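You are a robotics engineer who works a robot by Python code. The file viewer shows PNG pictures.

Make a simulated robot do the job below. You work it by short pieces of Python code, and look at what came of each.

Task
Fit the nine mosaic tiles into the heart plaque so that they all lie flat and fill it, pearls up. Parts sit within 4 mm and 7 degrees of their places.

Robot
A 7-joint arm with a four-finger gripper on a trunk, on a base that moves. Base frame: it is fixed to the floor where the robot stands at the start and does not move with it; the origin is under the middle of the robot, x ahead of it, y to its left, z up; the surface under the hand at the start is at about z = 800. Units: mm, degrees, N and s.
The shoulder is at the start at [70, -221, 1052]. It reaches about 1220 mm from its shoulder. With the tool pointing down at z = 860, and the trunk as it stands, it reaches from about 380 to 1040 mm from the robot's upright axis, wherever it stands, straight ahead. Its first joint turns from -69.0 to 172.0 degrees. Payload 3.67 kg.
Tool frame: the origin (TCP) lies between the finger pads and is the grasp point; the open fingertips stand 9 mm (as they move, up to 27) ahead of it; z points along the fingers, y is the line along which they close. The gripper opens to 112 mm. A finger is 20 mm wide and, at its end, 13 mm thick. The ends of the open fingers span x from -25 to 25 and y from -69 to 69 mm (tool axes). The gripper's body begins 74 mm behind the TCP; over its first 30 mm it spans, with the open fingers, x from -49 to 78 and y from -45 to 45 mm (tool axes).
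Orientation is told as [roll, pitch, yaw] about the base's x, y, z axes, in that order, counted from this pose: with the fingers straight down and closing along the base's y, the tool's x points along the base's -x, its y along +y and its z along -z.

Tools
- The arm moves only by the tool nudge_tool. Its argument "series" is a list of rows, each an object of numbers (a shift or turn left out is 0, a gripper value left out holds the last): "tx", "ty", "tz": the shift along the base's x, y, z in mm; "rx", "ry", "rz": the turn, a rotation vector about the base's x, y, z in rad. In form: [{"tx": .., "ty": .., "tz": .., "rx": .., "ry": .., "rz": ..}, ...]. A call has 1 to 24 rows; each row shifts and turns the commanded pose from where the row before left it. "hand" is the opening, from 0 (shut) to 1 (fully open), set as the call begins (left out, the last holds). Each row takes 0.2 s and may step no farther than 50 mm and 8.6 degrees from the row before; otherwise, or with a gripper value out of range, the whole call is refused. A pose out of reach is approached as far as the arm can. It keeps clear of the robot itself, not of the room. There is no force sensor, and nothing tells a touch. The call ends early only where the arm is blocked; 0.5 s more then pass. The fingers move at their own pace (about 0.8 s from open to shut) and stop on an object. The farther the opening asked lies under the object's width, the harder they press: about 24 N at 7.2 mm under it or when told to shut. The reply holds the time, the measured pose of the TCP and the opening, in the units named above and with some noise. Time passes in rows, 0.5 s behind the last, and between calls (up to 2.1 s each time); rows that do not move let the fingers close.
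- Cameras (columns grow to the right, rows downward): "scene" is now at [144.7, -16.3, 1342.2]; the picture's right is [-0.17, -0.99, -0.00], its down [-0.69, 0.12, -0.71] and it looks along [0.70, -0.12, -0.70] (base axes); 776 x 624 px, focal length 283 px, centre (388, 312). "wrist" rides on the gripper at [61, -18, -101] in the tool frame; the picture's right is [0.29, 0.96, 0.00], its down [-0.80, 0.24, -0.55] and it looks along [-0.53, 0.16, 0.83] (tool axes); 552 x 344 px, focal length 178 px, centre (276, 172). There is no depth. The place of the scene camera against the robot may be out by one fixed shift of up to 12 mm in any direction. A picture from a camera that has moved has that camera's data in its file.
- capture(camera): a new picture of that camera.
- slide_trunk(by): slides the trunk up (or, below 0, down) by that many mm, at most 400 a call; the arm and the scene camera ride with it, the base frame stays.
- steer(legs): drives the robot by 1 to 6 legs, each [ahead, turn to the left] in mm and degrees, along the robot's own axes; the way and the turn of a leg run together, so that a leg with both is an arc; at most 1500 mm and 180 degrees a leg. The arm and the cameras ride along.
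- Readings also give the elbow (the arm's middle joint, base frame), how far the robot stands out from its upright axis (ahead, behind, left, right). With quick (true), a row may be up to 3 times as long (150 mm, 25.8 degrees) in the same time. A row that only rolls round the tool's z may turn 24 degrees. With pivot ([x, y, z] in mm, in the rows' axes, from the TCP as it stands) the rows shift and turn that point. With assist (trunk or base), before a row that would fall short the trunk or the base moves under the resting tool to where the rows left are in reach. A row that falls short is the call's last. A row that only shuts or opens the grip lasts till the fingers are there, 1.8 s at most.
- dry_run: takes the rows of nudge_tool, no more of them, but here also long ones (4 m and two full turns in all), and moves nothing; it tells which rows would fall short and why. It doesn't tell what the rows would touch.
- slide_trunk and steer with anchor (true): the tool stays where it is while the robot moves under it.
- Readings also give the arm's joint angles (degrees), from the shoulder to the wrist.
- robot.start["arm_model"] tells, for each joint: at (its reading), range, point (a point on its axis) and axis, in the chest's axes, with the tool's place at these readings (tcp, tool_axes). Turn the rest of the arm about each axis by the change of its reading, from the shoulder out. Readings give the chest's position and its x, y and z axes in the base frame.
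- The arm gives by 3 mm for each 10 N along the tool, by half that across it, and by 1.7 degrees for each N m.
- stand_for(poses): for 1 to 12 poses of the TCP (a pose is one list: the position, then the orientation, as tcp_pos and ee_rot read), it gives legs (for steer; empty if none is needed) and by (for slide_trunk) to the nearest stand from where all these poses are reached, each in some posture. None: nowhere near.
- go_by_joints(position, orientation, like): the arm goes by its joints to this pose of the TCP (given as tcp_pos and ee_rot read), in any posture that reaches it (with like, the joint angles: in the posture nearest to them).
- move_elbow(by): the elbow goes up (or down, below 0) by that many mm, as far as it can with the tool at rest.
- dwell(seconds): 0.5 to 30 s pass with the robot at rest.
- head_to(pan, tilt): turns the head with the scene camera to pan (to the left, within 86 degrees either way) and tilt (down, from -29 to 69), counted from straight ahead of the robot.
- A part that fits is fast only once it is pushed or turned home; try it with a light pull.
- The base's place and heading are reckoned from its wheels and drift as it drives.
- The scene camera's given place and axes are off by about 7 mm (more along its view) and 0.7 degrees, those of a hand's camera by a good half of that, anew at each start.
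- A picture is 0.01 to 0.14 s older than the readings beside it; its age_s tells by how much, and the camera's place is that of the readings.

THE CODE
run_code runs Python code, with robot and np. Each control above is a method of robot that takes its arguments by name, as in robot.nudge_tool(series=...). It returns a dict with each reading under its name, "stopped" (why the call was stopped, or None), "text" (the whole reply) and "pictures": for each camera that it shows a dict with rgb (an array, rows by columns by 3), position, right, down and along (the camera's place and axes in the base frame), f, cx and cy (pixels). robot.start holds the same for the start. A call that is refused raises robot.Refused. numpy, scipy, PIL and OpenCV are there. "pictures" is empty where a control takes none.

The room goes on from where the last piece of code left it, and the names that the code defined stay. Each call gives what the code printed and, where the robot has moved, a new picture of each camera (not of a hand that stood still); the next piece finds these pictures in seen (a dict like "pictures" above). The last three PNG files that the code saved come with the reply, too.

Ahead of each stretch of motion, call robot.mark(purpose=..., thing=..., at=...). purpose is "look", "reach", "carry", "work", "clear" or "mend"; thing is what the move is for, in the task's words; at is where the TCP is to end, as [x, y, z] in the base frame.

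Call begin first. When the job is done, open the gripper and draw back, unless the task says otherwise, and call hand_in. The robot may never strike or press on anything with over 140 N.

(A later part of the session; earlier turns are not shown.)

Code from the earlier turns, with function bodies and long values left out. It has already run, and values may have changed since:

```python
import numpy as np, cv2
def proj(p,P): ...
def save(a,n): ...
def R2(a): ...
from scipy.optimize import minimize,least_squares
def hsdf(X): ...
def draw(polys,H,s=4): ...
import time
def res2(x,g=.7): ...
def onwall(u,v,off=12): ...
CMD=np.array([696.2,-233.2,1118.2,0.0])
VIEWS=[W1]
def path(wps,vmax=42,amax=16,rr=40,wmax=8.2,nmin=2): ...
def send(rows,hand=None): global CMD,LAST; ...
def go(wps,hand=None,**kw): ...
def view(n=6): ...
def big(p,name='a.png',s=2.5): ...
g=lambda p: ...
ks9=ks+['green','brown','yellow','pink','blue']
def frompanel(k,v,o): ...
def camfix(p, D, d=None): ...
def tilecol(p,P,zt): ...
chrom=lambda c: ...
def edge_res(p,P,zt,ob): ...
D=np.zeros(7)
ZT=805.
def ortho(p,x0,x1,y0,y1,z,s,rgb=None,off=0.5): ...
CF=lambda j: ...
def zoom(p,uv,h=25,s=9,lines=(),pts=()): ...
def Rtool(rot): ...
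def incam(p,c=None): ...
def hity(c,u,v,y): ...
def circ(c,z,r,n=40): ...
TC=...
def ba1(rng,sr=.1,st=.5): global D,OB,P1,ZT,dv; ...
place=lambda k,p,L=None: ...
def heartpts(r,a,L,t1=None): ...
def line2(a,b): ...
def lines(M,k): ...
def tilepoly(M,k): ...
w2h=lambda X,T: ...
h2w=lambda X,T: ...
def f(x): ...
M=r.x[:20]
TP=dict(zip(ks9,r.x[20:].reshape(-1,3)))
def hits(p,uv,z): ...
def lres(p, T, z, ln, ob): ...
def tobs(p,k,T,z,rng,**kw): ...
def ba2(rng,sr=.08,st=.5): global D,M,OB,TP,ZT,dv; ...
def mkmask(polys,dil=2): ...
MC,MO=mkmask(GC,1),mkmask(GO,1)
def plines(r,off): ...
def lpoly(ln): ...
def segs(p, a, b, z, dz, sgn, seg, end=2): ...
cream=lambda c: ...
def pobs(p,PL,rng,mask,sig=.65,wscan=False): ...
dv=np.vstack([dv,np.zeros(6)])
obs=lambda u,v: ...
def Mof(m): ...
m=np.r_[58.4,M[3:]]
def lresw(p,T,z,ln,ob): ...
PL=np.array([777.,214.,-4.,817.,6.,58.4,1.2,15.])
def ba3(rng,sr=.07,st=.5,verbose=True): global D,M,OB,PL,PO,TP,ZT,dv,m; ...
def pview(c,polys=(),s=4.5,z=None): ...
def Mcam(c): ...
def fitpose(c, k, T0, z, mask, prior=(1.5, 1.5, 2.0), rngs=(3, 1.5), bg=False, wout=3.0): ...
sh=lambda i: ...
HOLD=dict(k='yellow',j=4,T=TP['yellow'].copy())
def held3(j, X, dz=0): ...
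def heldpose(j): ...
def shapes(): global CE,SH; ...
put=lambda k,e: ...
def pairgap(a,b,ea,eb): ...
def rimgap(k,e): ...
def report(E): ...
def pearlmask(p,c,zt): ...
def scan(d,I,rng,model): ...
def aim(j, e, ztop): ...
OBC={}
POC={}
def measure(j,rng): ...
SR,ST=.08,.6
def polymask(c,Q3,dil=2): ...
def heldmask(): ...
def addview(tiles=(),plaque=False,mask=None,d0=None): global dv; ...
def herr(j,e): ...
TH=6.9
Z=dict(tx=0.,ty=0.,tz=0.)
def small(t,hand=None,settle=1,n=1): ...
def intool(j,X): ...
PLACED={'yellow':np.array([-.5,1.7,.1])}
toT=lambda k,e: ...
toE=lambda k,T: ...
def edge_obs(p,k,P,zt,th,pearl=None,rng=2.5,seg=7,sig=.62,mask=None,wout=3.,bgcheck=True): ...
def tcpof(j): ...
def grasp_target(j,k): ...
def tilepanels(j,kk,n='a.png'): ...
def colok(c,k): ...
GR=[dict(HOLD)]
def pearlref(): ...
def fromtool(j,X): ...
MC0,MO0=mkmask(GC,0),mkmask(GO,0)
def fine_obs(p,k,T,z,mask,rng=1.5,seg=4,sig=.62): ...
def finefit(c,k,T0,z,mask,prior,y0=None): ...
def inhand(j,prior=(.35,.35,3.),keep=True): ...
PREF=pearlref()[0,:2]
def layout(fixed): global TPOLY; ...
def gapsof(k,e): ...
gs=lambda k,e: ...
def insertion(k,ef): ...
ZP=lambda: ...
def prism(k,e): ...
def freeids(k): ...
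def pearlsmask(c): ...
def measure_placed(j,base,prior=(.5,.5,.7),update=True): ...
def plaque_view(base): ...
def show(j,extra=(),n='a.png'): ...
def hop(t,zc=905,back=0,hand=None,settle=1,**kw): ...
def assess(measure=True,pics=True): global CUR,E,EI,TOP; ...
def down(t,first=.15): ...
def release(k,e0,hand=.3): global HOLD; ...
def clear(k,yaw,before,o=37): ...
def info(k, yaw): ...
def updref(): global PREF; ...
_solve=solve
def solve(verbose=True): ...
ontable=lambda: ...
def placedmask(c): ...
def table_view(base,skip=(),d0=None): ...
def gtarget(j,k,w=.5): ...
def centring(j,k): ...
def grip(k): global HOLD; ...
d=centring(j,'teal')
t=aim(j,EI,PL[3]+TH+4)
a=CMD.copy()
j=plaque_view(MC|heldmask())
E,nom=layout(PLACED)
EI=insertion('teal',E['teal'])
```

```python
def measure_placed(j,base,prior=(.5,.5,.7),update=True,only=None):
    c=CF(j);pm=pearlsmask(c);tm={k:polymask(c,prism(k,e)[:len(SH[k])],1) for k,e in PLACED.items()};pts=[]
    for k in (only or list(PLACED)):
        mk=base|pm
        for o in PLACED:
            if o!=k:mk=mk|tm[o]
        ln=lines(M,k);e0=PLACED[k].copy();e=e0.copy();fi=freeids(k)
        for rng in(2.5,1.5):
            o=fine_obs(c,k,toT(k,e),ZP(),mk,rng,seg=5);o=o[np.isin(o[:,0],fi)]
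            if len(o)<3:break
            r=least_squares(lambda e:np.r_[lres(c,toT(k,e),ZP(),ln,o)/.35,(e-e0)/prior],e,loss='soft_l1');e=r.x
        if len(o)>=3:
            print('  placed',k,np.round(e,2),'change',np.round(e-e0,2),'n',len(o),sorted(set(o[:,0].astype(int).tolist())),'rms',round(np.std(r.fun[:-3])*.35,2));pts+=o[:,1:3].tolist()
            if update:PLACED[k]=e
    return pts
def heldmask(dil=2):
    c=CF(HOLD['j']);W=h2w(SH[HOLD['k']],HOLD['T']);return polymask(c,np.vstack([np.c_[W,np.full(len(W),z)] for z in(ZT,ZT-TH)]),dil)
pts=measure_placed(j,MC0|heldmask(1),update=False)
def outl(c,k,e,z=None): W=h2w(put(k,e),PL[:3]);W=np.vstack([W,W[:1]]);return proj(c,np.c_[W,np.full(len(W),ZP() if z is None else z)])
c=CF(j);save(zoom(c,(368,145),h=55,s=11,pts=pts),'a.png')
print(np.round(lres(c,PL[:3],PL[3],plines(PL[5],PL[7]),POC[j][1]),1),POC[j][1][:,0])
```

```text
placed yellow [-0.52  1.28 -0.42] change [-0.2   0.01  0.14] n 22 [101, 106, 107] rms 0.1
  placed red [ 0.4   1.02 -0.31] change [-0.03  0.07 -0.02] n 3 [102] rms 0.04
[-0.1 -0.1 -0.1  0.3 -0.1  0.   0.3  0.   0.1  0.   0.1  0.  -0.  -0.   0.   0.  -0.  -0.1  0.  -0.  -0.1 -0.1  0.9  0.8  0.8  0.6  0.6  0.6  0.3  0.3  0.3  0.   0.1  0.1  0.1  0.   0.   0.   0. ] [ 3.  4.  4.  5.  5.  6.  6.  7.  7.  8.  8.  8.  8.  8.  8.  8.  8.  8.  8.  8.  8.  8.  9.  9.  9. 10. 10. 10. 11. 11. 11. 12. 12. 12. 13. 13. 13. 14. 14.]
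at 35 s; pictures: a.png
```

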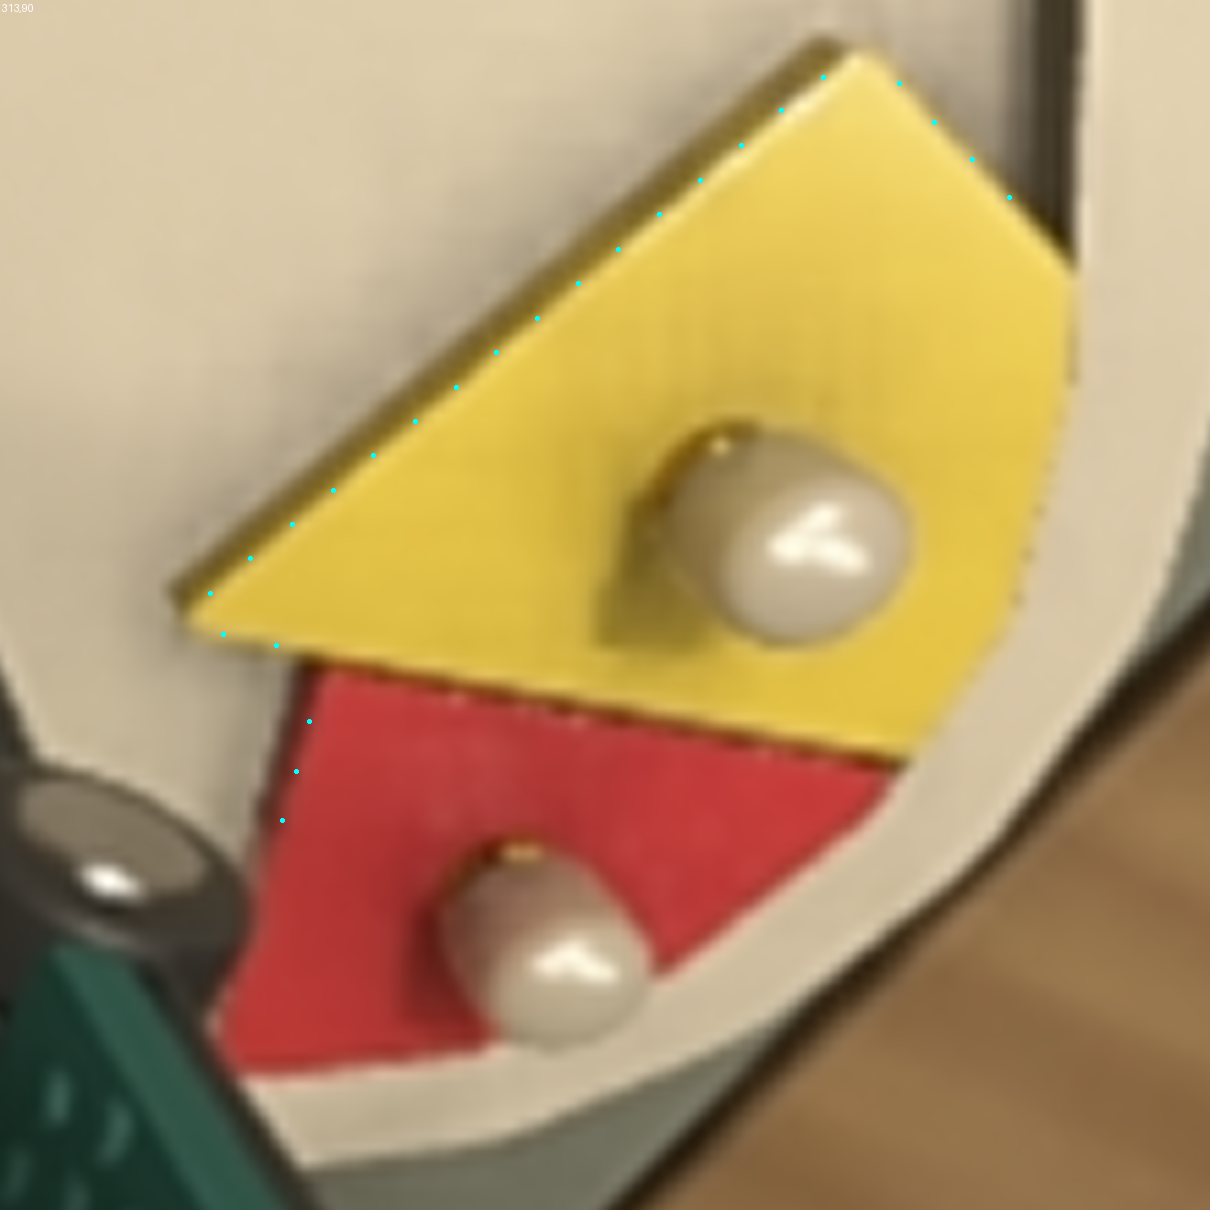

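```python
CH=0.5
def _solve(verbose=True):
    global D,dv,ZT,M,m,TP,PL,CH
    nv=len(dv);m0=m.copy();PL0=PL.copy();N=62
    un=lambda x:(x[:7],x[7],x[8:26],dict(zip(ks9,x[26:53].reshape(-1,3))),x[53:61],x[61],x[N:].reshape(-1,6))
    blocks=[(j,k,o) for (j,k),o in OBC.items()]+[(j,w,o) for j in POC for w,o in enumerate(POC[j]) if len(o)]
    def f(x):
        D,z,m,TP,PL,CH,dv=un(x);M=Mof(m);cs=[camfix(VIEWS[j],D,dv[j]) for j in range(nv)];ln={k:lines(M,k) for k in ks9};lp=plines(PL[5],PL[6]),plines(PL[5],PL[7])
        return np.concatenate([lres(cs[j],TP[k],z,ln[k],o)/.13 if isinstance(k,str) else lres(cs[j],PL[:3],PL[3]-CH*k,lp[k],o)/.15 for j,k,o in blocks]+[(dv/[SR,SR,SR,ST,ST,ST]).ravel(),D/[.4,.4,.4,3,3,3,.002],(m-m0)/5,(PL-PL0)/10,[(CH-.7)/1],(camfix(TC,D)['position']-[64.5,-18.8,-99.6])/.7])
    x0=np.r_[D,ZT,m,np.ravel([TP[k] for k in ks9]),PL,CH,dv.ravel()];rowv=np.concatenate([[j]*len(o) for j,k,o in blocks]+[np.repeat(np.arange(nv),6)])
    def jac(x):
        f0=f(x);J=np.zeros((len(f0),len(x)))
        for i in range(N):
            h=1e-6 if i==6 else 1e-4;y=x.copy();y[i]+=h;J[:,i]=(f(y)-f0)/h
        for i in range(6):
            y=x.copy();y[N+i::6]+=1e-4;J[np.arange(len(rowv)),N+6*rowv+i]=((f(y)-f0)/1e-4)[:len(rowv)]
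        return J
    r=least_squares(f,x0,jac=jac,loss='soft_l1',x_scale='jac',max_nfev=12,ftol=1e-5);D,ZT,m,TP,PL,CH,dv=un(r.x);M=Mof(m);shapes()
    if not verbose:return
    print('ZT',round(ZT,2),'r,g',np.round(m[:2],2),'PL',np.round(PL,2),'CH',round(CH,2),'dv',np.round(dv[-1],2),end=' | ');o=0
    for j,k,b in blocks:
        if j==nv-1:print(k,len(b),round(np.mean(r.fun[o:o+len(b)])*.14,2),round(np.std(r.fun[o:o+len(b)])*.14,2),end='; ')
        o+=len(b)
    print()
SR,ST=.1,.8
t0=time.time();solve();print(time.time()-t0,D)
for jj in(10,14,15,17,18,23):
    print(jj);measure_placed(jj,(MO0 if jj in(10,18) else MC0|heldmask(1)),update=False,only=['yellow'] if jj<23 else None)
```

```text
ZT 806.51 r,g [58.8   0.63] PL [775.87 217.28  -4.26 818.88   6.2   59.55  -0.07  14.33] CH 0.45 dv [ 0.    0.11  0.01 -0.59 -0.82  0.28] | 0 29 -0.09 0.08; 1 39 0.08 0.14; 
9.150540590286255 [ 0.01659831  0.09235808  0.17122347  1.14301472 -3.27525912 -1.0067834  -0.0001413 ]
10
  placed yellow [-0.37  1.63 -0.05] change [-0.05  0.35  0.51] n 16 [101, 107] rms 0.06
14
  placed yellow [ 0.41  1.58 -0.2 ] change [0.73 0.31 0.35] n 28 [101, 106, 107] rms 0.2
15
  placed yellow [ 0.38  1.57 -0.12] change [0.7  0.3  0.44] n 26 [101, 106, 107] rms 0.19
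17
  placed yellow [ 0.03  1.59 -0.67] change [ 0.35  0.32 -0.11] n 29 [101, 106, 107] rms 0.24
18
  placed yellow [ 0.04  1.57 -0.73] change [ 0.36  0.3  -0.17] n 30 [101, 106, 107] rms 0.2
23
  placed yellow [-0.33  1.13 -0.48] change [-0.01 -0.14  0.08] n 22 [101, 106, 107] rms 0.11
  placed red [ 0.45  0.89 -0.25] change [ 0.02 -0.06  0.04] n 3 [102] rms 0.02
at 35 s; pictures: none, as the robot has not moved
```

```python
def yobs(jj,k='yellow'):
    c=CF(jj);base=MO0 if jj in(10,18) else MC0|cv2.dilate((chrom(c['rgb'])[...,0]>.52).astype(np.uint8),np.ones((3,3),np.uint8))|(heldmask(1) if jj==23 else 0)
    if jj==18:base=base|cv2.dilate((chrom(c['rgb'])[...,0]>.52).astype(np.uint8),np.ones((3,3),np.uint8))
    o=fine_obs(c,k,toT(k,np.array([-.1,1.5,-.3])),ZP(),base.astype(np.uint8),2,seg=5);return o[o[:,0]>=100]
YO={jj:yobs(jj) for jj in(10,14,15,16,17,18,23)};ln=lines(M,'yellow')
def f(x):
    return np.concatenate([lres(CF(jj),toT('yellow',x[:3] if jj<16 else x[3:6]),PL[3]+x[6],{i:(n,c+x[7]) for i,(n,c) in ln.items()},o)/.15 for jj,o in YO.items()]+[(x[:3]-x[3:6])/.5])
r=least_squares(f,np.r_[0,1.5,0,0,1.5,0,1,0],loss='soft_l1');print(np.round(r.x,2),np.round(np.sqrt(np.diag(np.linalg.inv(r.jac.T@r.jac))),2),np.std(r.fun)*.15)
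o0=0
for jj,o in YO.items():
    q=r.fun[o0:o0+len(o)]*.15;o0+=len(o);print(jj,{int(i):(int((o[:,0]==i).sum()),round(float(q[o[:,0]==i].mean()),2)) for i in set(o[:,0])})
print('rim gaps',rimgap('yellow',r.x[3:6])-r.x[7])
for jj in(7,8,9,10,15,16,17,18):print(jj,'tcp z over rim',round(tcpof(jj)[2]-PL[3],2),'cmd',VIEWS[jj]['cmd'][2].round(2))
for g in GR:print(g['k'],'tcp over tile',round(tcpof(g['j'])[2]-ZT,2),VIEWS[g['j']]['cmd'][2].round(2))
print([round(tcpof(jj)[2]-ZT,2) for jj in(3,4,12,13,20,21,22)])
```

```text
[ 0.2   1.6  -0.08 -0.15  1.61 -0.61  0.26 -0.09] [0.03 0.03 0.04 0.03 0.03 0.04 0.09 0.02] 0.12731943366710893
10 {107: (11, -0.07), 101: (6, -0.2)}
14 {106: (5, -0.0), 107: (21, 0.02), 101: (15, 0.04)}
15 {106: (4, -0.03), 107: (21, 0.01), 101: (3, 0.04)}
16 {106: (4, -0.13), 107: (22, -0.01), 101: (3, 0.03)}
17 {106: (4, -0.02), 107: (22, -0.05), 101: (3, 0.01)}
18 {106: (5, 0.0), 107: (23, 0.03), 101: (3, 0.02)}
23 {106: (4, 0.4), 107: (16, 0.04), 101: (2, -0.04)}
rim gaps [0.21251927 0.04234245 0.28710533 0.04489134 0.23401666 0.11444878]
7 tcp z over rim 32.84 cmd 851.07
8 tcp z over rim 32.42 cmd 849.8
9 tcp z over rim 32.29 cmd 850.1
10 tcp z over rim 31.92 cmd 850.1
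15 tcp z over rim 40.2 cmd 858.02
16 tcp z over rim 33.05 cmd 850.48
17 tcp z over rim 33.08 cmd 849.97
18 tcp z over rim 31.7 cmd 850.12
yellow tcp over tile 31.15 837.5
red tcp over tile 31.2 837.13
[np.float64(30.4), np.float64(31.15), np.float64(31.5), np.float64(31.2), np.float64(32.19), np.float64(31.45), np.float64(30.7)]
at 35 s; pictures: none, as the robot has not moved
```

```python
ZOFF=.3;PLACED['yellow']=r.x[3:6].copy()
measure_placed(23,MC0|heldmask(1),only=['red']);print(gs('red',PLACED['red']))
inhand(HOLD['j'],prior=(.3,.3,1.5));E,nom=layout(PLACED);EI=insertion('teal',E['teal']);print(EI,gs('teal',EI))
t=aim(23,EI,PL[3]+TH+2.5);t[:2]+=(tcpof(23)-CMD[:3])[:2]*.3;print(t)
def arrive(wps,t,hand=None,**kw):
    rows=path(list(wps)+[t+[0,0,7,0]],**kw)+[dict(tz=-4.5),dict(tz=-2.5),Z]
    for i in range(0,len(rows),24):r=send(rows[i:i+24],hand)
    return r
arrive([(t[0],t[1],888,t[3])],t,vmax=26,amax=10,rr=22)
j=assess()
```

```text
placed red [ 0.34  1.18 -0.36] change [-0.08  0.23 -0.07] n 3 [102] rms 0.04
{'yellow': [0.87, 1.14], 'rim': [0.1, 0.64]}
in hand {'n': 7, 'ids': [100, 101], 'rms': 0.11, 'sd': array([0.14, 0.14, 0.52]), 'd': array([-0.28, -0.15, -0.16])} tool xy [ 1.05 -0.6  30.7 ] turned -0.68
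[-0.11118202  0.55148413 -0.17145265] {'red': [0.98, 1.15], 'yellow': [0.79, 0.91], 'rim': [1.01, 1.14]}
[813.3786401  240.55505983 858.1499114    2.80488693]
t 37.0 rows 9 cmd [813.4 240.6 858.1   2.8] tcp [813.5, 240.1, 858.8] [-0.1, 0.1, 3.1] open 12.2 stop None elbow [506.8, -66.4, 1290.4] J [121.7, -14.9, 37.4, 66.6, -28.2, -60.5, 44.4] chest [0.1, -0.5, 1052.0]
ZT 806.47 r,g [58.81  0.63] PL [776.   217.32  -4.26 818.83   6.2   59.56  -0.07  14.33] CH 0.44 dv [-0.04  0.07 -0.02 -0.42 -0.72  0.03] | 0 24 0.0 0.05; 1 41 0.02 0.14; 
  placed yellow [-0.13  1.69 -0.61] change [ 0.02  0.09 -0.01] n 27 [106, 107] rms 0.08
in hand {'n': 8, 'ids': [100, 101], 'rms': 0.1, 'sd': array([0.12, 0.14, 0.54]), 'd': array([-0.35, -0.14,  0.12])} tool xy [ 1.07 -0.69 30.75] turned -0.55
teal offset [0.21 0.55 0.11] wanted [0.31 0.5  0.  ] top above rim 9.98
in hand {'n': 6, 'ids': [100, 101], 'rms': 0.03, 'sd': array([0.26, 0.19, 0.79]), 'd': array([-0.08, -0.15, -0.26])} tool xy [ 0.8  -0.68 30.75] turned -0.81
now [0.21 0.55 0.11] {'red': [0.95, 1.36], 'yellow': [0.99, 1.18], 'rim': [0.77, 0.83]}
insert [-0.09  0.57 -0.17] {'red': [0.97, 1.14], 'yellow': [0.78, 0.9], 'rim': [0.99, 1.13]}
final [0.31 0.5  0.  ] {'red': [1.09, 1.41], 'yellow': [1.1, 1.26], 'rim': [0.67, 0.71]}
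tool error [0.42 1.4  1.4 ]
at 37 s; pictures: scene, wrist, b.png, a.png
```

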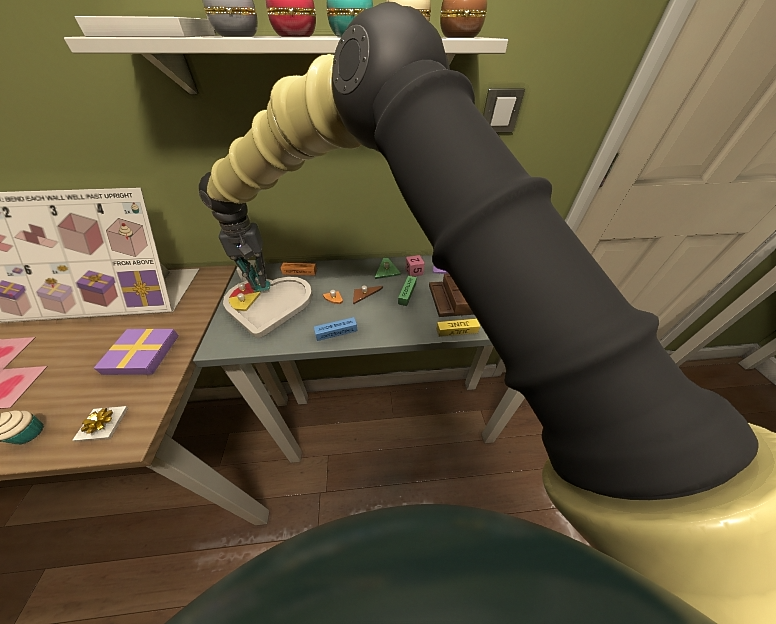

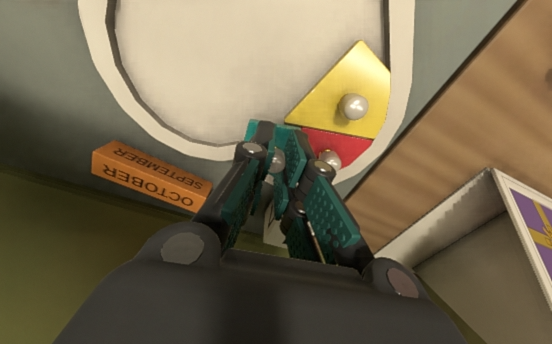

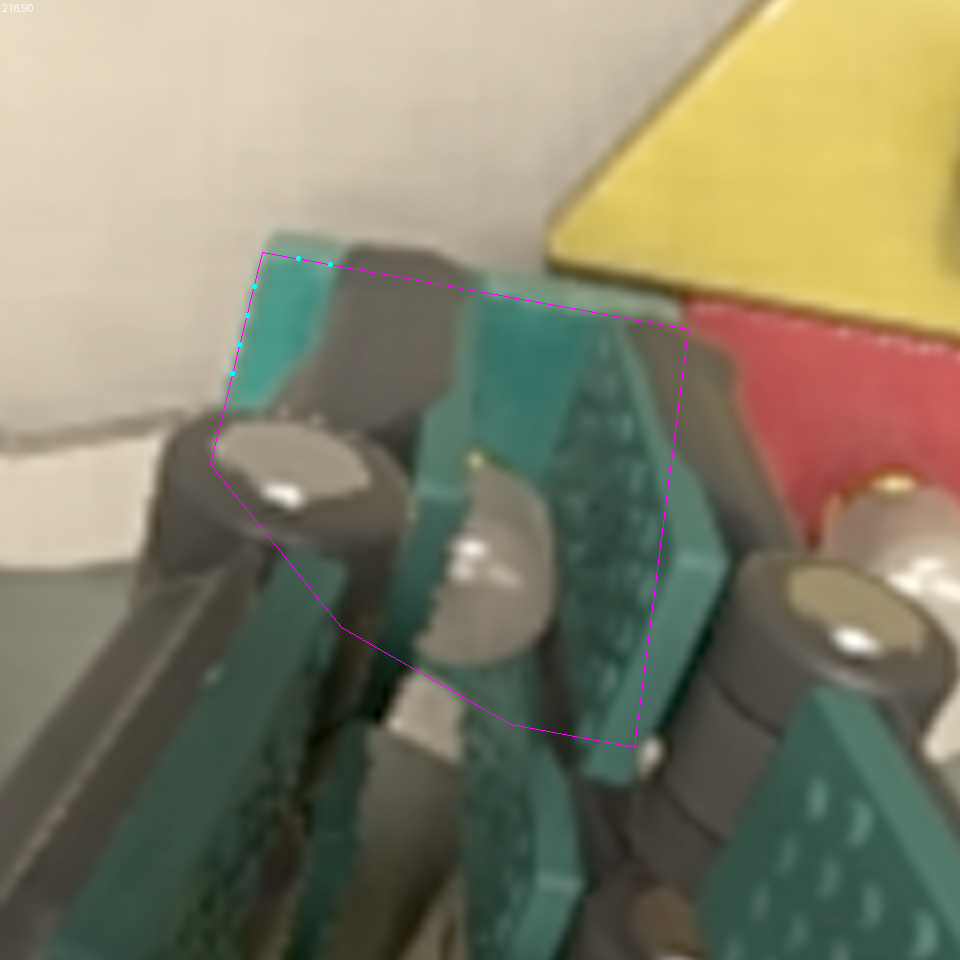

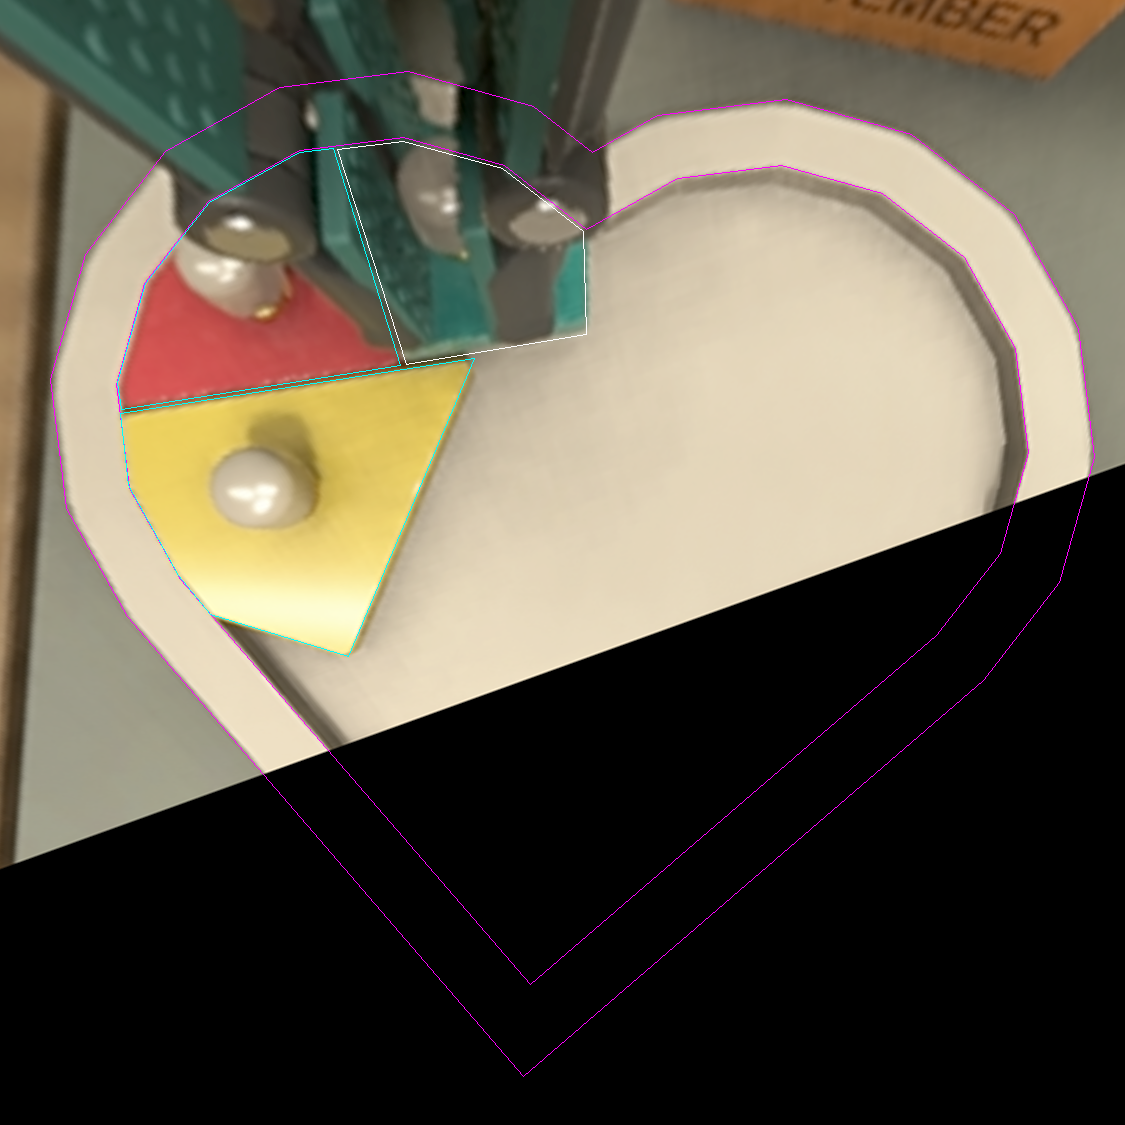

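```python
down(CMD+[0,0,-9.4,0],first=.3);j=assess(measure=False)
```

```text
t 37.9 rows 4 cmd [813.4 240.6 848.7   2.8] tcp [812.7, 240.5, 851.7] [0.0, 0.2, 2.7] open 12.2 stop None elbow [509.6, -67.0, 1282.7] J [121.2, -15.1, 37.1, 66.5, -28.0, -60.1, 44.7] chest [-0.2, -0.4, 1052.0]
ZT 806.46 r,g [58.81  0.63] PL [776.01 217.34  -4.27 818.8    6.2   59.56  -0.07  14.33] CH 0.45 dv [ 0.06  0.01  0.06 -0.03 -0.09  0.63] | 0 28 0.02 0.06; 1 45 0.0 0.14; 
in hand {'n': 8, 'ids': [100, 101], 'rms': 0.1, 'sd': array([0.12, 0.14, 0.54]), 'd': array([-0.34, -0.13, -0.04])} tool xy [ 1.04 -0.68 30.76] turned -0.59
teal offset [-0.24  0.61 -0.25] wanted [0.31 0.5  0.  ] top above rim 1.64
in hand {'n': 10, 'ids': [100, 101], 'rms': 0.26, 'sd': array([0.18, 0.16, 0.62]), 'd': array([ 0.28, -0.37, -1.29])} tool xy [ 0.41 -0.88 30.76] turned -1.87
now [-0.24  0.61 -0.25] {'red': [0.92, 1.02], 'yellow': [0.66, 0.76], 'rim': [1.09, 1.3]}
insert [-0.09  0.57 -0.17] {'red': [0.97, 1.14], 'yellow': [0.78, 0.9], 'rim': [0.99, 1.13]}
final [0.31 0.5  0.  ] {'red': [1.09, 1.41], 'yellow': [1.1, 1.26], 'rim': [0.67, 0.7]}
tool error [0.1  1.49 2.44]
at 38 s; pictures: scene, wrist, b.png, a.png
```

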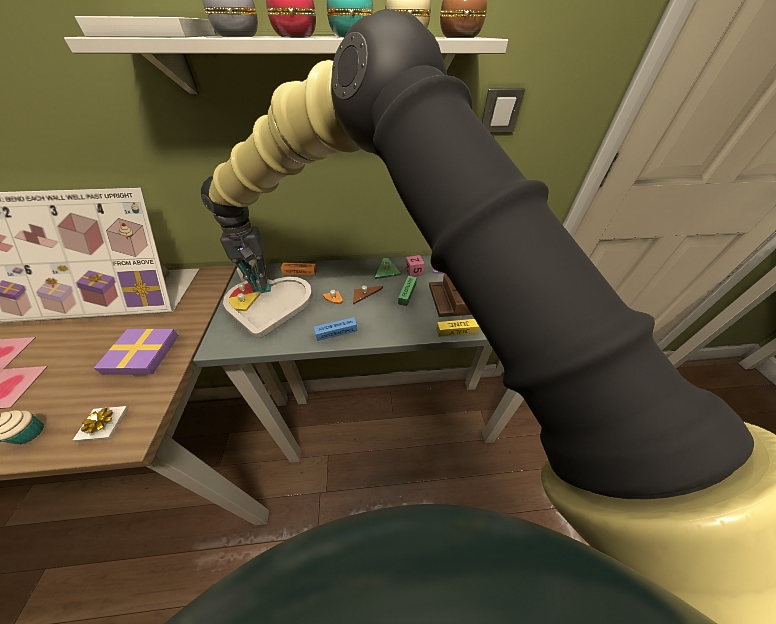

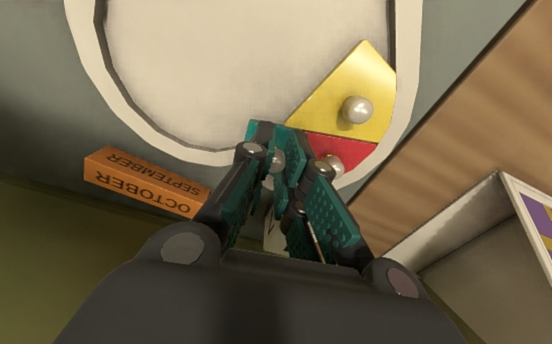

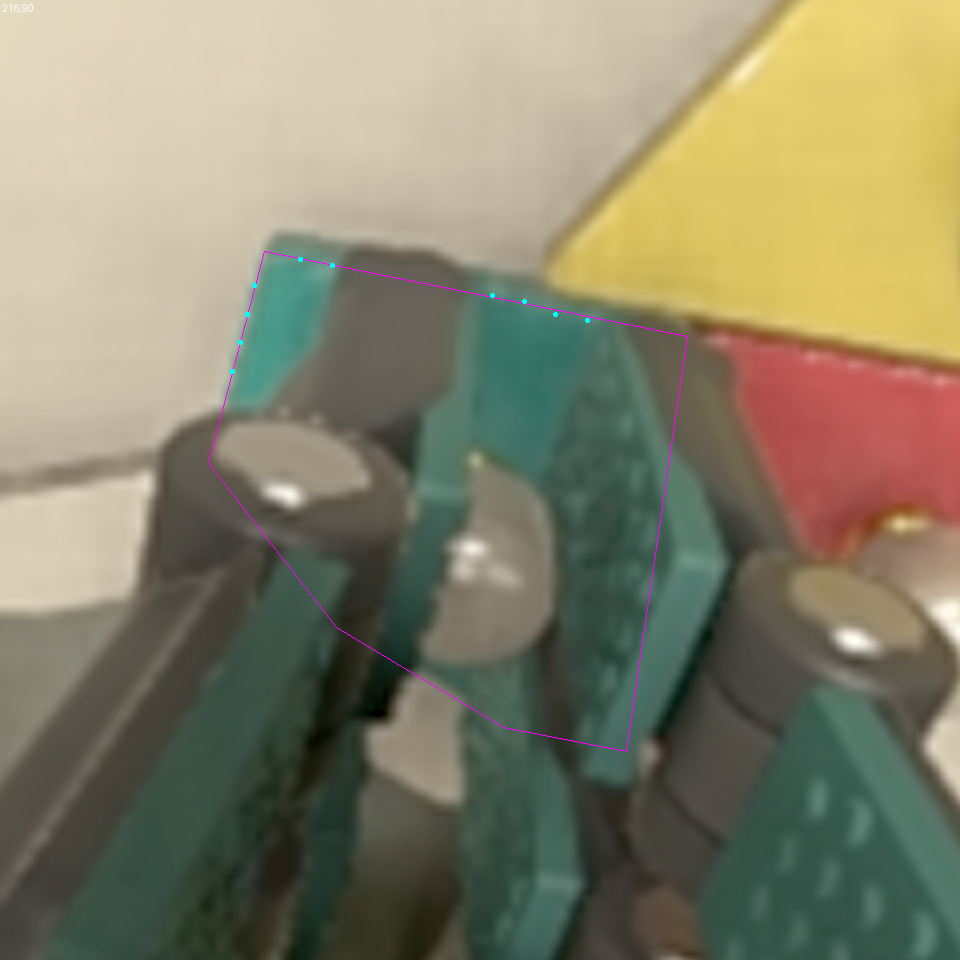

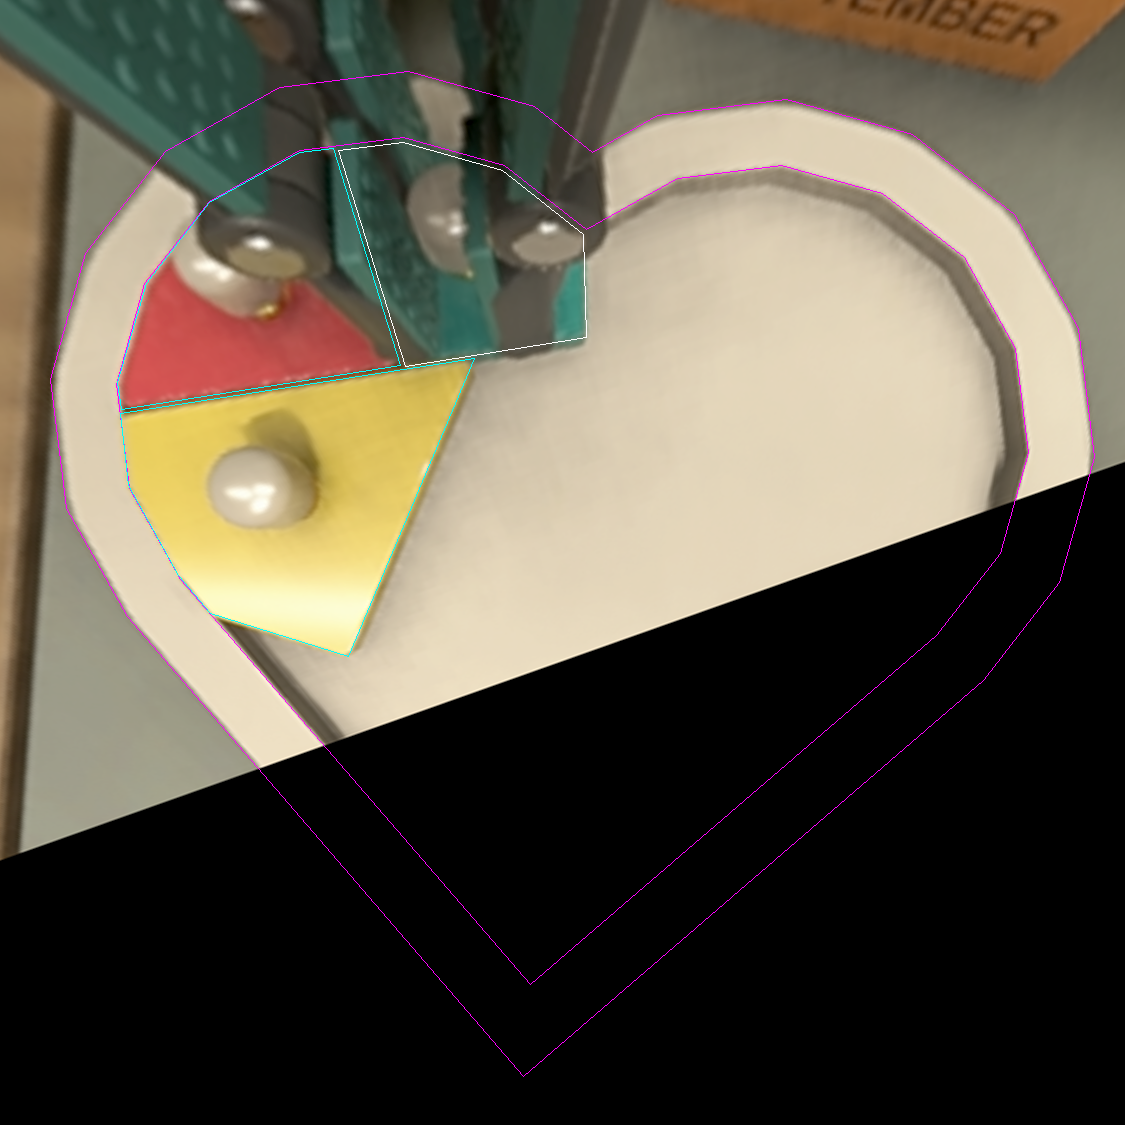

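```python
small(CMD+[.6,0,.6,.2],settle=0)
j=release('teal',CUR+[.5,0,.1],hand=.33)
pts=measure_placed(j,MO0,only=['teal','yellow']);show(j)
save(zoom(CF(j),(290,145),h=55,s=11,pts=pts,lines=[outl(CF(j),'teal',PLACED['teal'])]),'b.png')
for y in(-60,-75,-100,-110):
    d=np.r_[h2w(CE['orange'],PL[:3]),850]-CMD[:3];print(y,robot.dry_run(series=[dict(tx=-60.,ty=-200.,rz=np.radians(58)),dict(tx=d[0]+60,ty=d[1]+200,tz=d[2],rz=np.radians(y-CMD[3]-58))])['text'])
```

```text
t 38.2 rows 1 cmd [814.  240.6 849.3   3. ] tcp [812.7, 240.5, 851.7] [0.0, 0.2, 2.7] open 12.2 stop None elbow [509.6, -67.0, 1282.7] J [121.2, -15.1, 37.1, 66.5, -28.0, -60.1, 44.7] chest [-0.2, -0.5, 1052.0]
t 38.9 rows 1 cmd [814.  240.6 849.3   3. ] tcp [815.4, 240.7, 849.8] [0.0, 0.1, 3.2] open 36.5 stop None elbow [512.7, -68.1, 1281.5] J [121.1, -15.0, 37.1, 66.3, -28.2, -60.2, 44.1] chest [-0.0, -0.4, 1052.0]
ZT 806.45 r,g [58.8   0.63] PL [776.06 217.33  -4.28 818.81   6.2   59.57  -0.08  14.32] CH 0.45 dv [-0.    0.12  0.06 -0.38 -0.1  -0.24] | 0 25 0.02 0.07; 1 43 0.01 0.14; 
  placed teal [ 0.5   0.66 -0.1 ] change [0.24 0.05 0.05] n 6 [101] rms 0.05
  placed yellow [-0.23  1.71 -0.53] change [-0.09  0.01  0.08] n 28 [106, 107] rms 0.06
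-60 every row is in reach
-75 every row is in reach
-100 every row is in reach
-110 every row is in reach
at 39 s; pictures: scene, wrist, a.png, b.png
```

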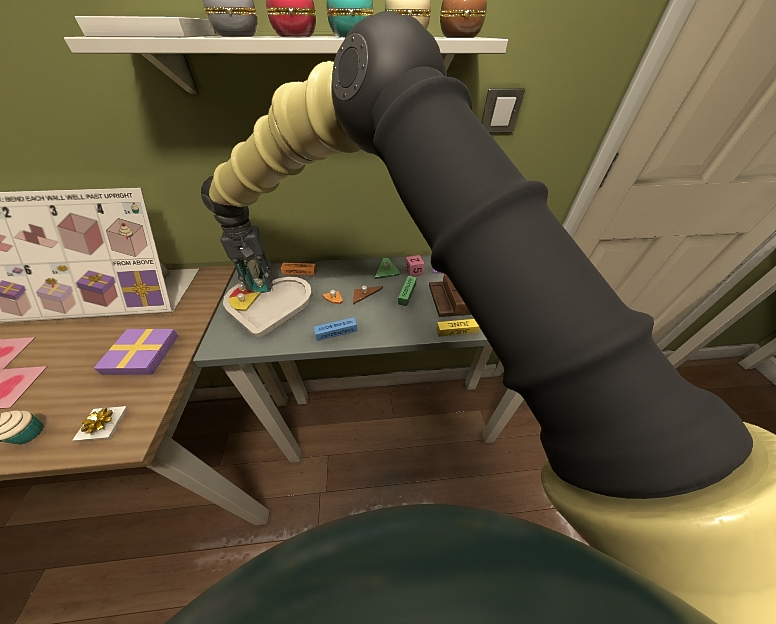

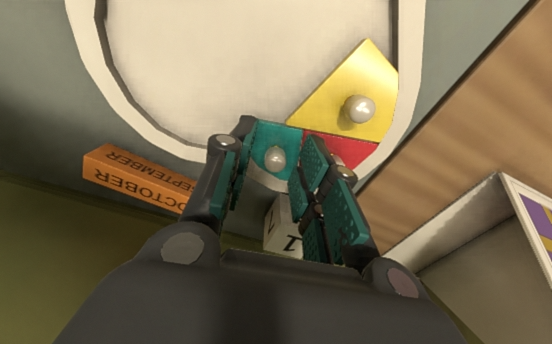

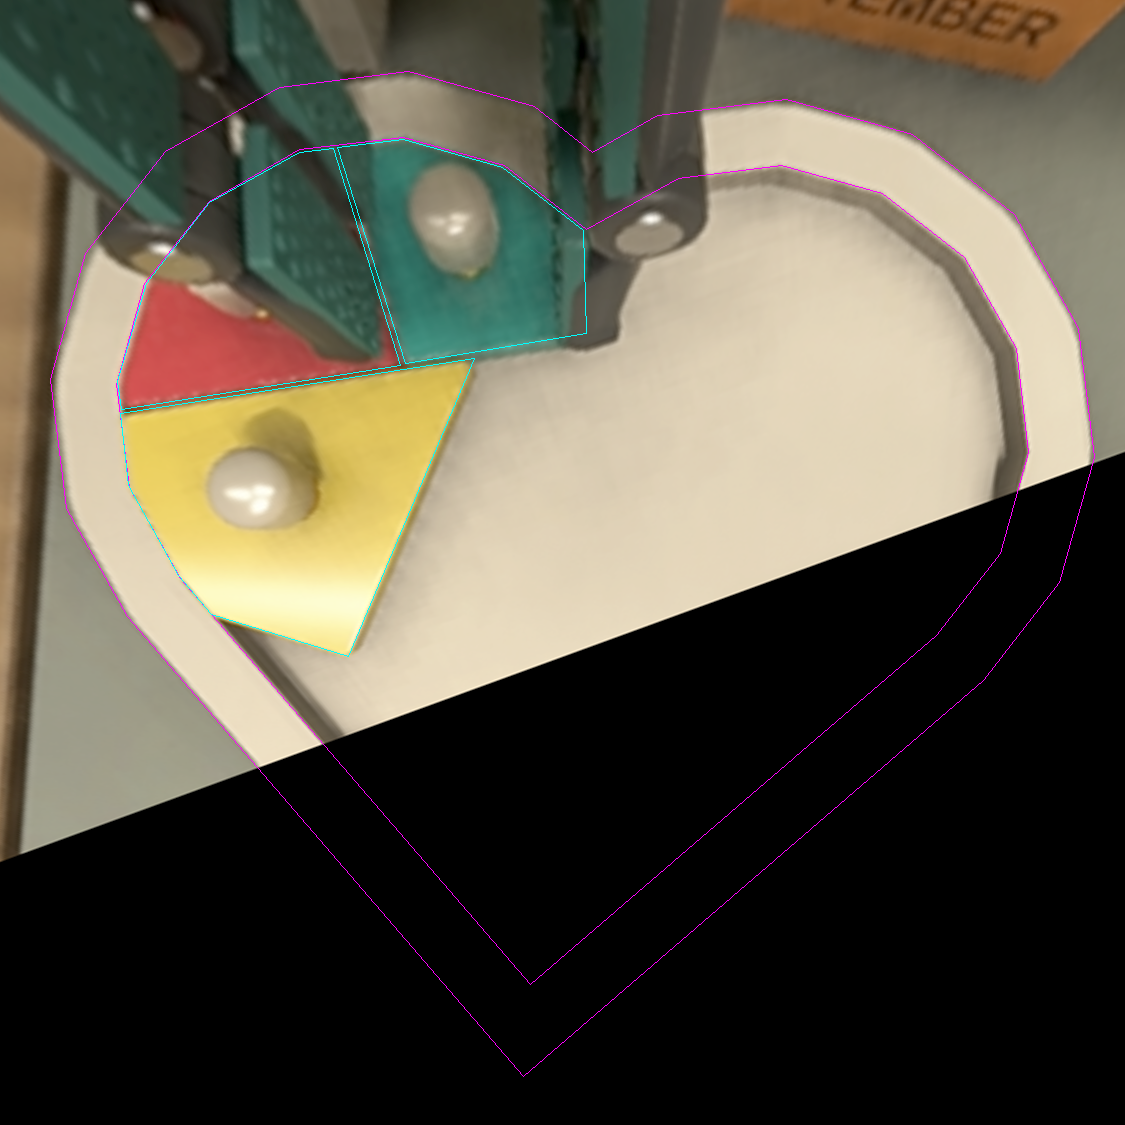

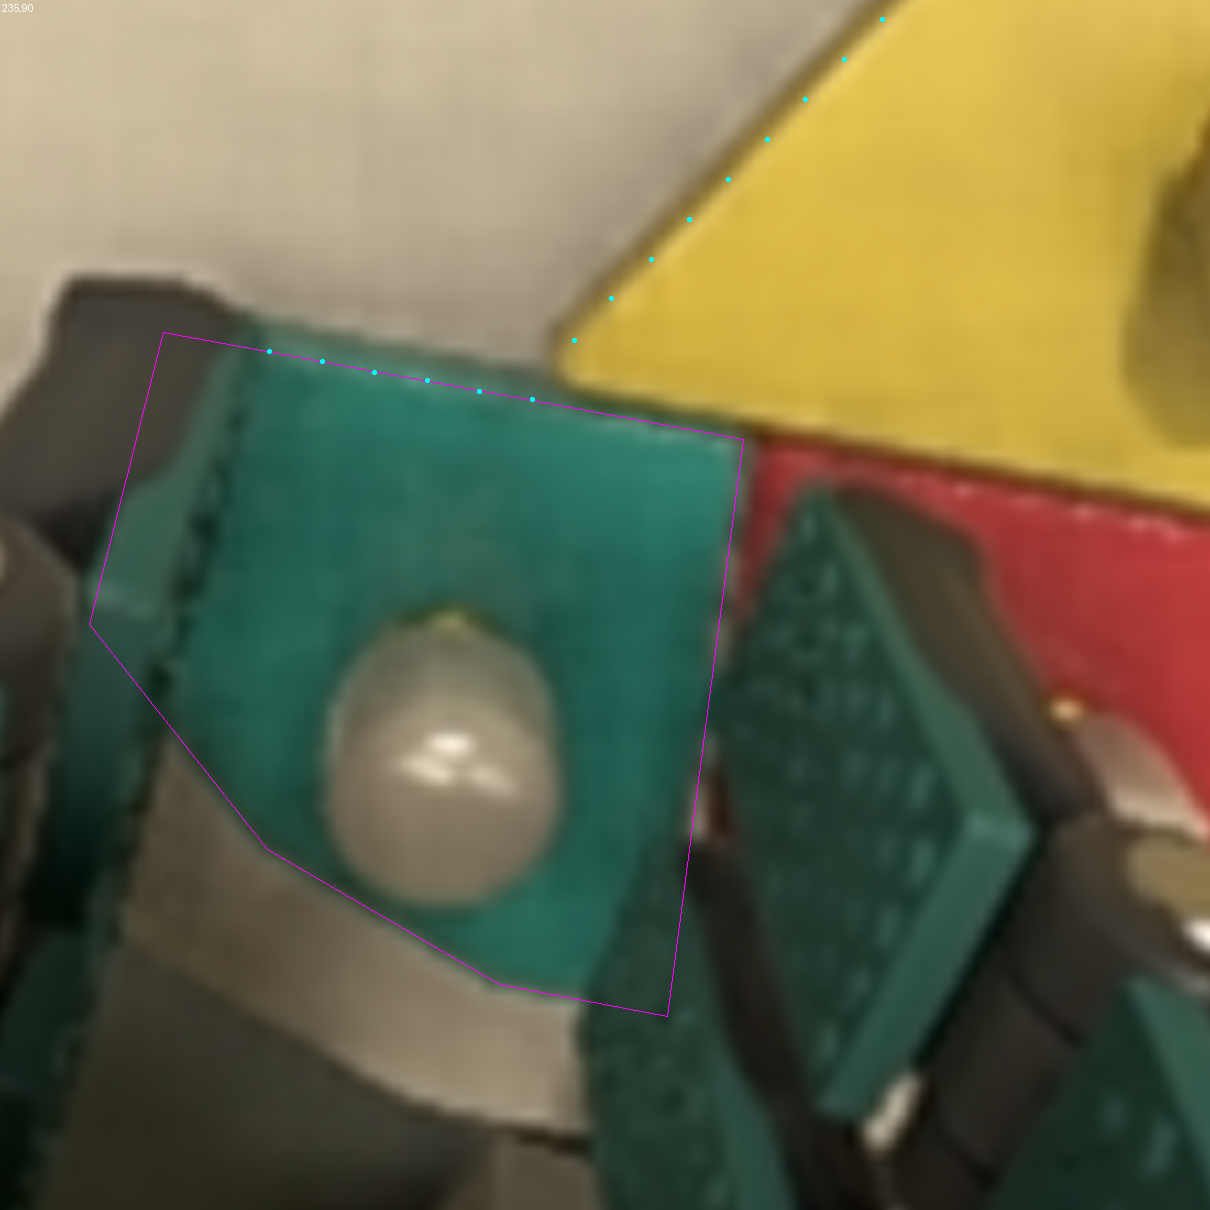

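```python
def approach(k,yaw,zc=895,via=()):
    c=h2w(CE[k],TP[k]);t=np.r_[c-R2(yaw)@(PREF*[-1,1])-[.2,.7],ZT+31.3-1.0,yaw]
    robot.mark(purpose='reach',thing=k+' mosaic tile',at=[float(v) for v in t[:3]])
    a=CMD.copy();rows=path([(a[0],a[1],zc,a[3])]+list(via)+[(t[0],t[1],zc,yaw),t+[0,0,5,0]],vmax=40,amax=13,rr=35)+[dict(tz=-5.),Z]
    for i in range(0,len(rows),24):send(rows[i:i+24])
    j=table_view(MO);return j,centring(j,k)
j,d=approach('orange',61)
tilepanels(j,['orange','brown'],'b.png')
```

```text
t 41.9 rows 14 cmd [750.5  43.4 836.7  61. ] tcp [750.6, 43.1, 837.3] [0.4, -0.1, 60.9] open 36.5 stop None elbow [511.6, -272.2, 1325.8] J [125.4, 8.4, 41.5, 95.0, -48.8, -53.0, -4.5] chest [-0.4, -0.5, 1052.1]
ZT 806.37 r,g [58.98  0.79] PL [776.   217.35  -4.31 818.87   6.2   59.53  -0.08  14.31] CH 0.46 dv [ 0.01  0.01 -0.12 -0.53  0.05  0.11] | orange 6 -0.02 0.16; brown 15 0.07 0.35; 
pearl off centre (base) [1.87 0.92] tile below tcp 32.92
at 42 s; pictures: scene, wrist, b.png
```

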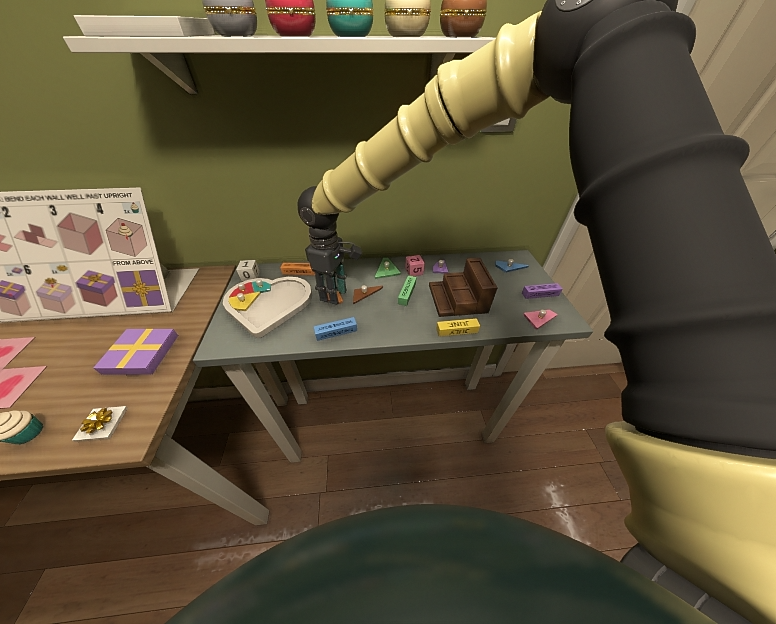

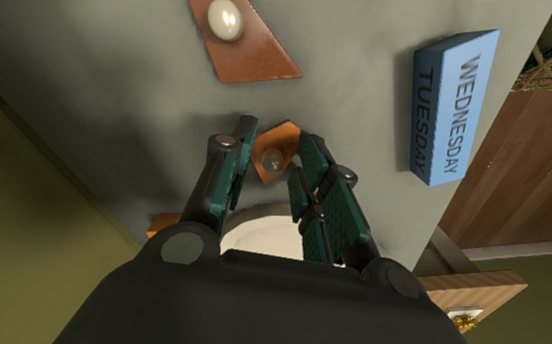

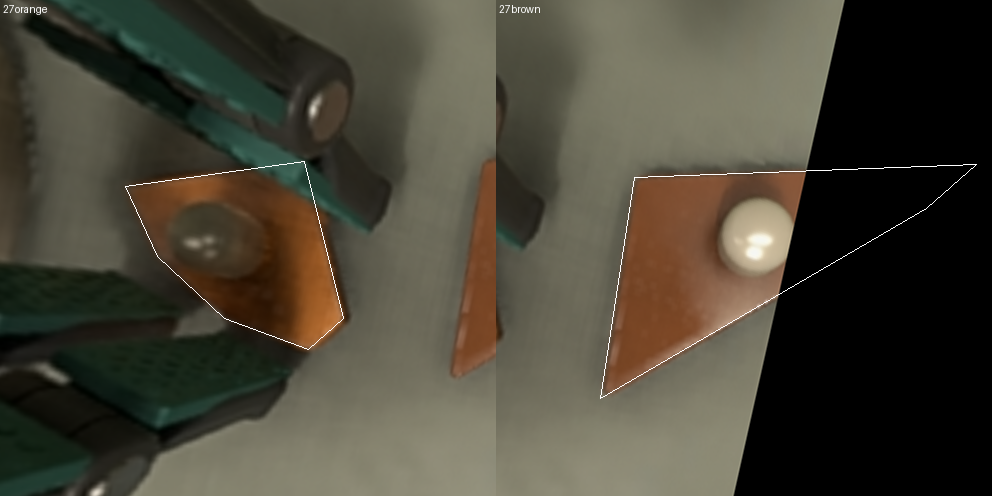

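```python
small(CMD+[d[0]*.85,d[1]*.85,-.8,0],settle=2);j=table_view(MO);d=centring(j,'orange')
j=grip('orange')
```

```text
t 42.6 rows 3 cmd [752.1  44.2 835.9  61. ] tcp [750.9, 44.7, 837.7] [0.4, -0.1, 60.9] open 36.5 stop None elbow [508.3, -271.1, 1325.4] J [125.2, 8.3, 41.5, 94.7, -48.8, -53.0, -4.6] chest [-0.5, -0.4, 1052.1]
ZT 806.36 r,g [59.01  0.83] PL [775.9  217.28  -4.32 818.88   6.2   59.51  -0.08  14.31] CH 0.46 dv [-0.   -0.03 -0.12  0.81 -0.77 -0.06] | orange 7 -0.03 0.11; brown 19 0.03 0.24; 
pearl off centre (base) [0.59 0.11] tile below tcp 32.3
t 43.4 rows 1 cmd [752.1  44.2 835.9  61. ] tcp [751.3, 44.4, 837.2] [0.4, -0.1, 60.9] open 12.1 stop None elbow [508.3, -271.1, 1325.4] J [125.2, 8.4, 41.5, 94.7, -48.8, -53.0, -4.6] chest [-0.5, -0.3, 1052.1]
ZT 806.36 r,g [59.01  0.83] PL [775.82 217.22  -4.33 818.88   6.2   59.51  -0.08  14.31] CH 0.46 dv [-0.02 -0.03 -0.16  0.76 -0.57 -0.03] | brown 16 0.05 0.25; 
in hand {'n': 6, 'ids': [15, 100, 103], 'rms': 0.08, 'sd': array([0.16, 0.11, 0.4 ]), 'd': array([ 0.14,  0.21, -1.36])} tool xy [ 0.75 -0.68 31.81] turned -1.36
camera moved [ 0.45 -0.19 -0.49]
at 43 s; pictures: scene, wrist, a.png
```

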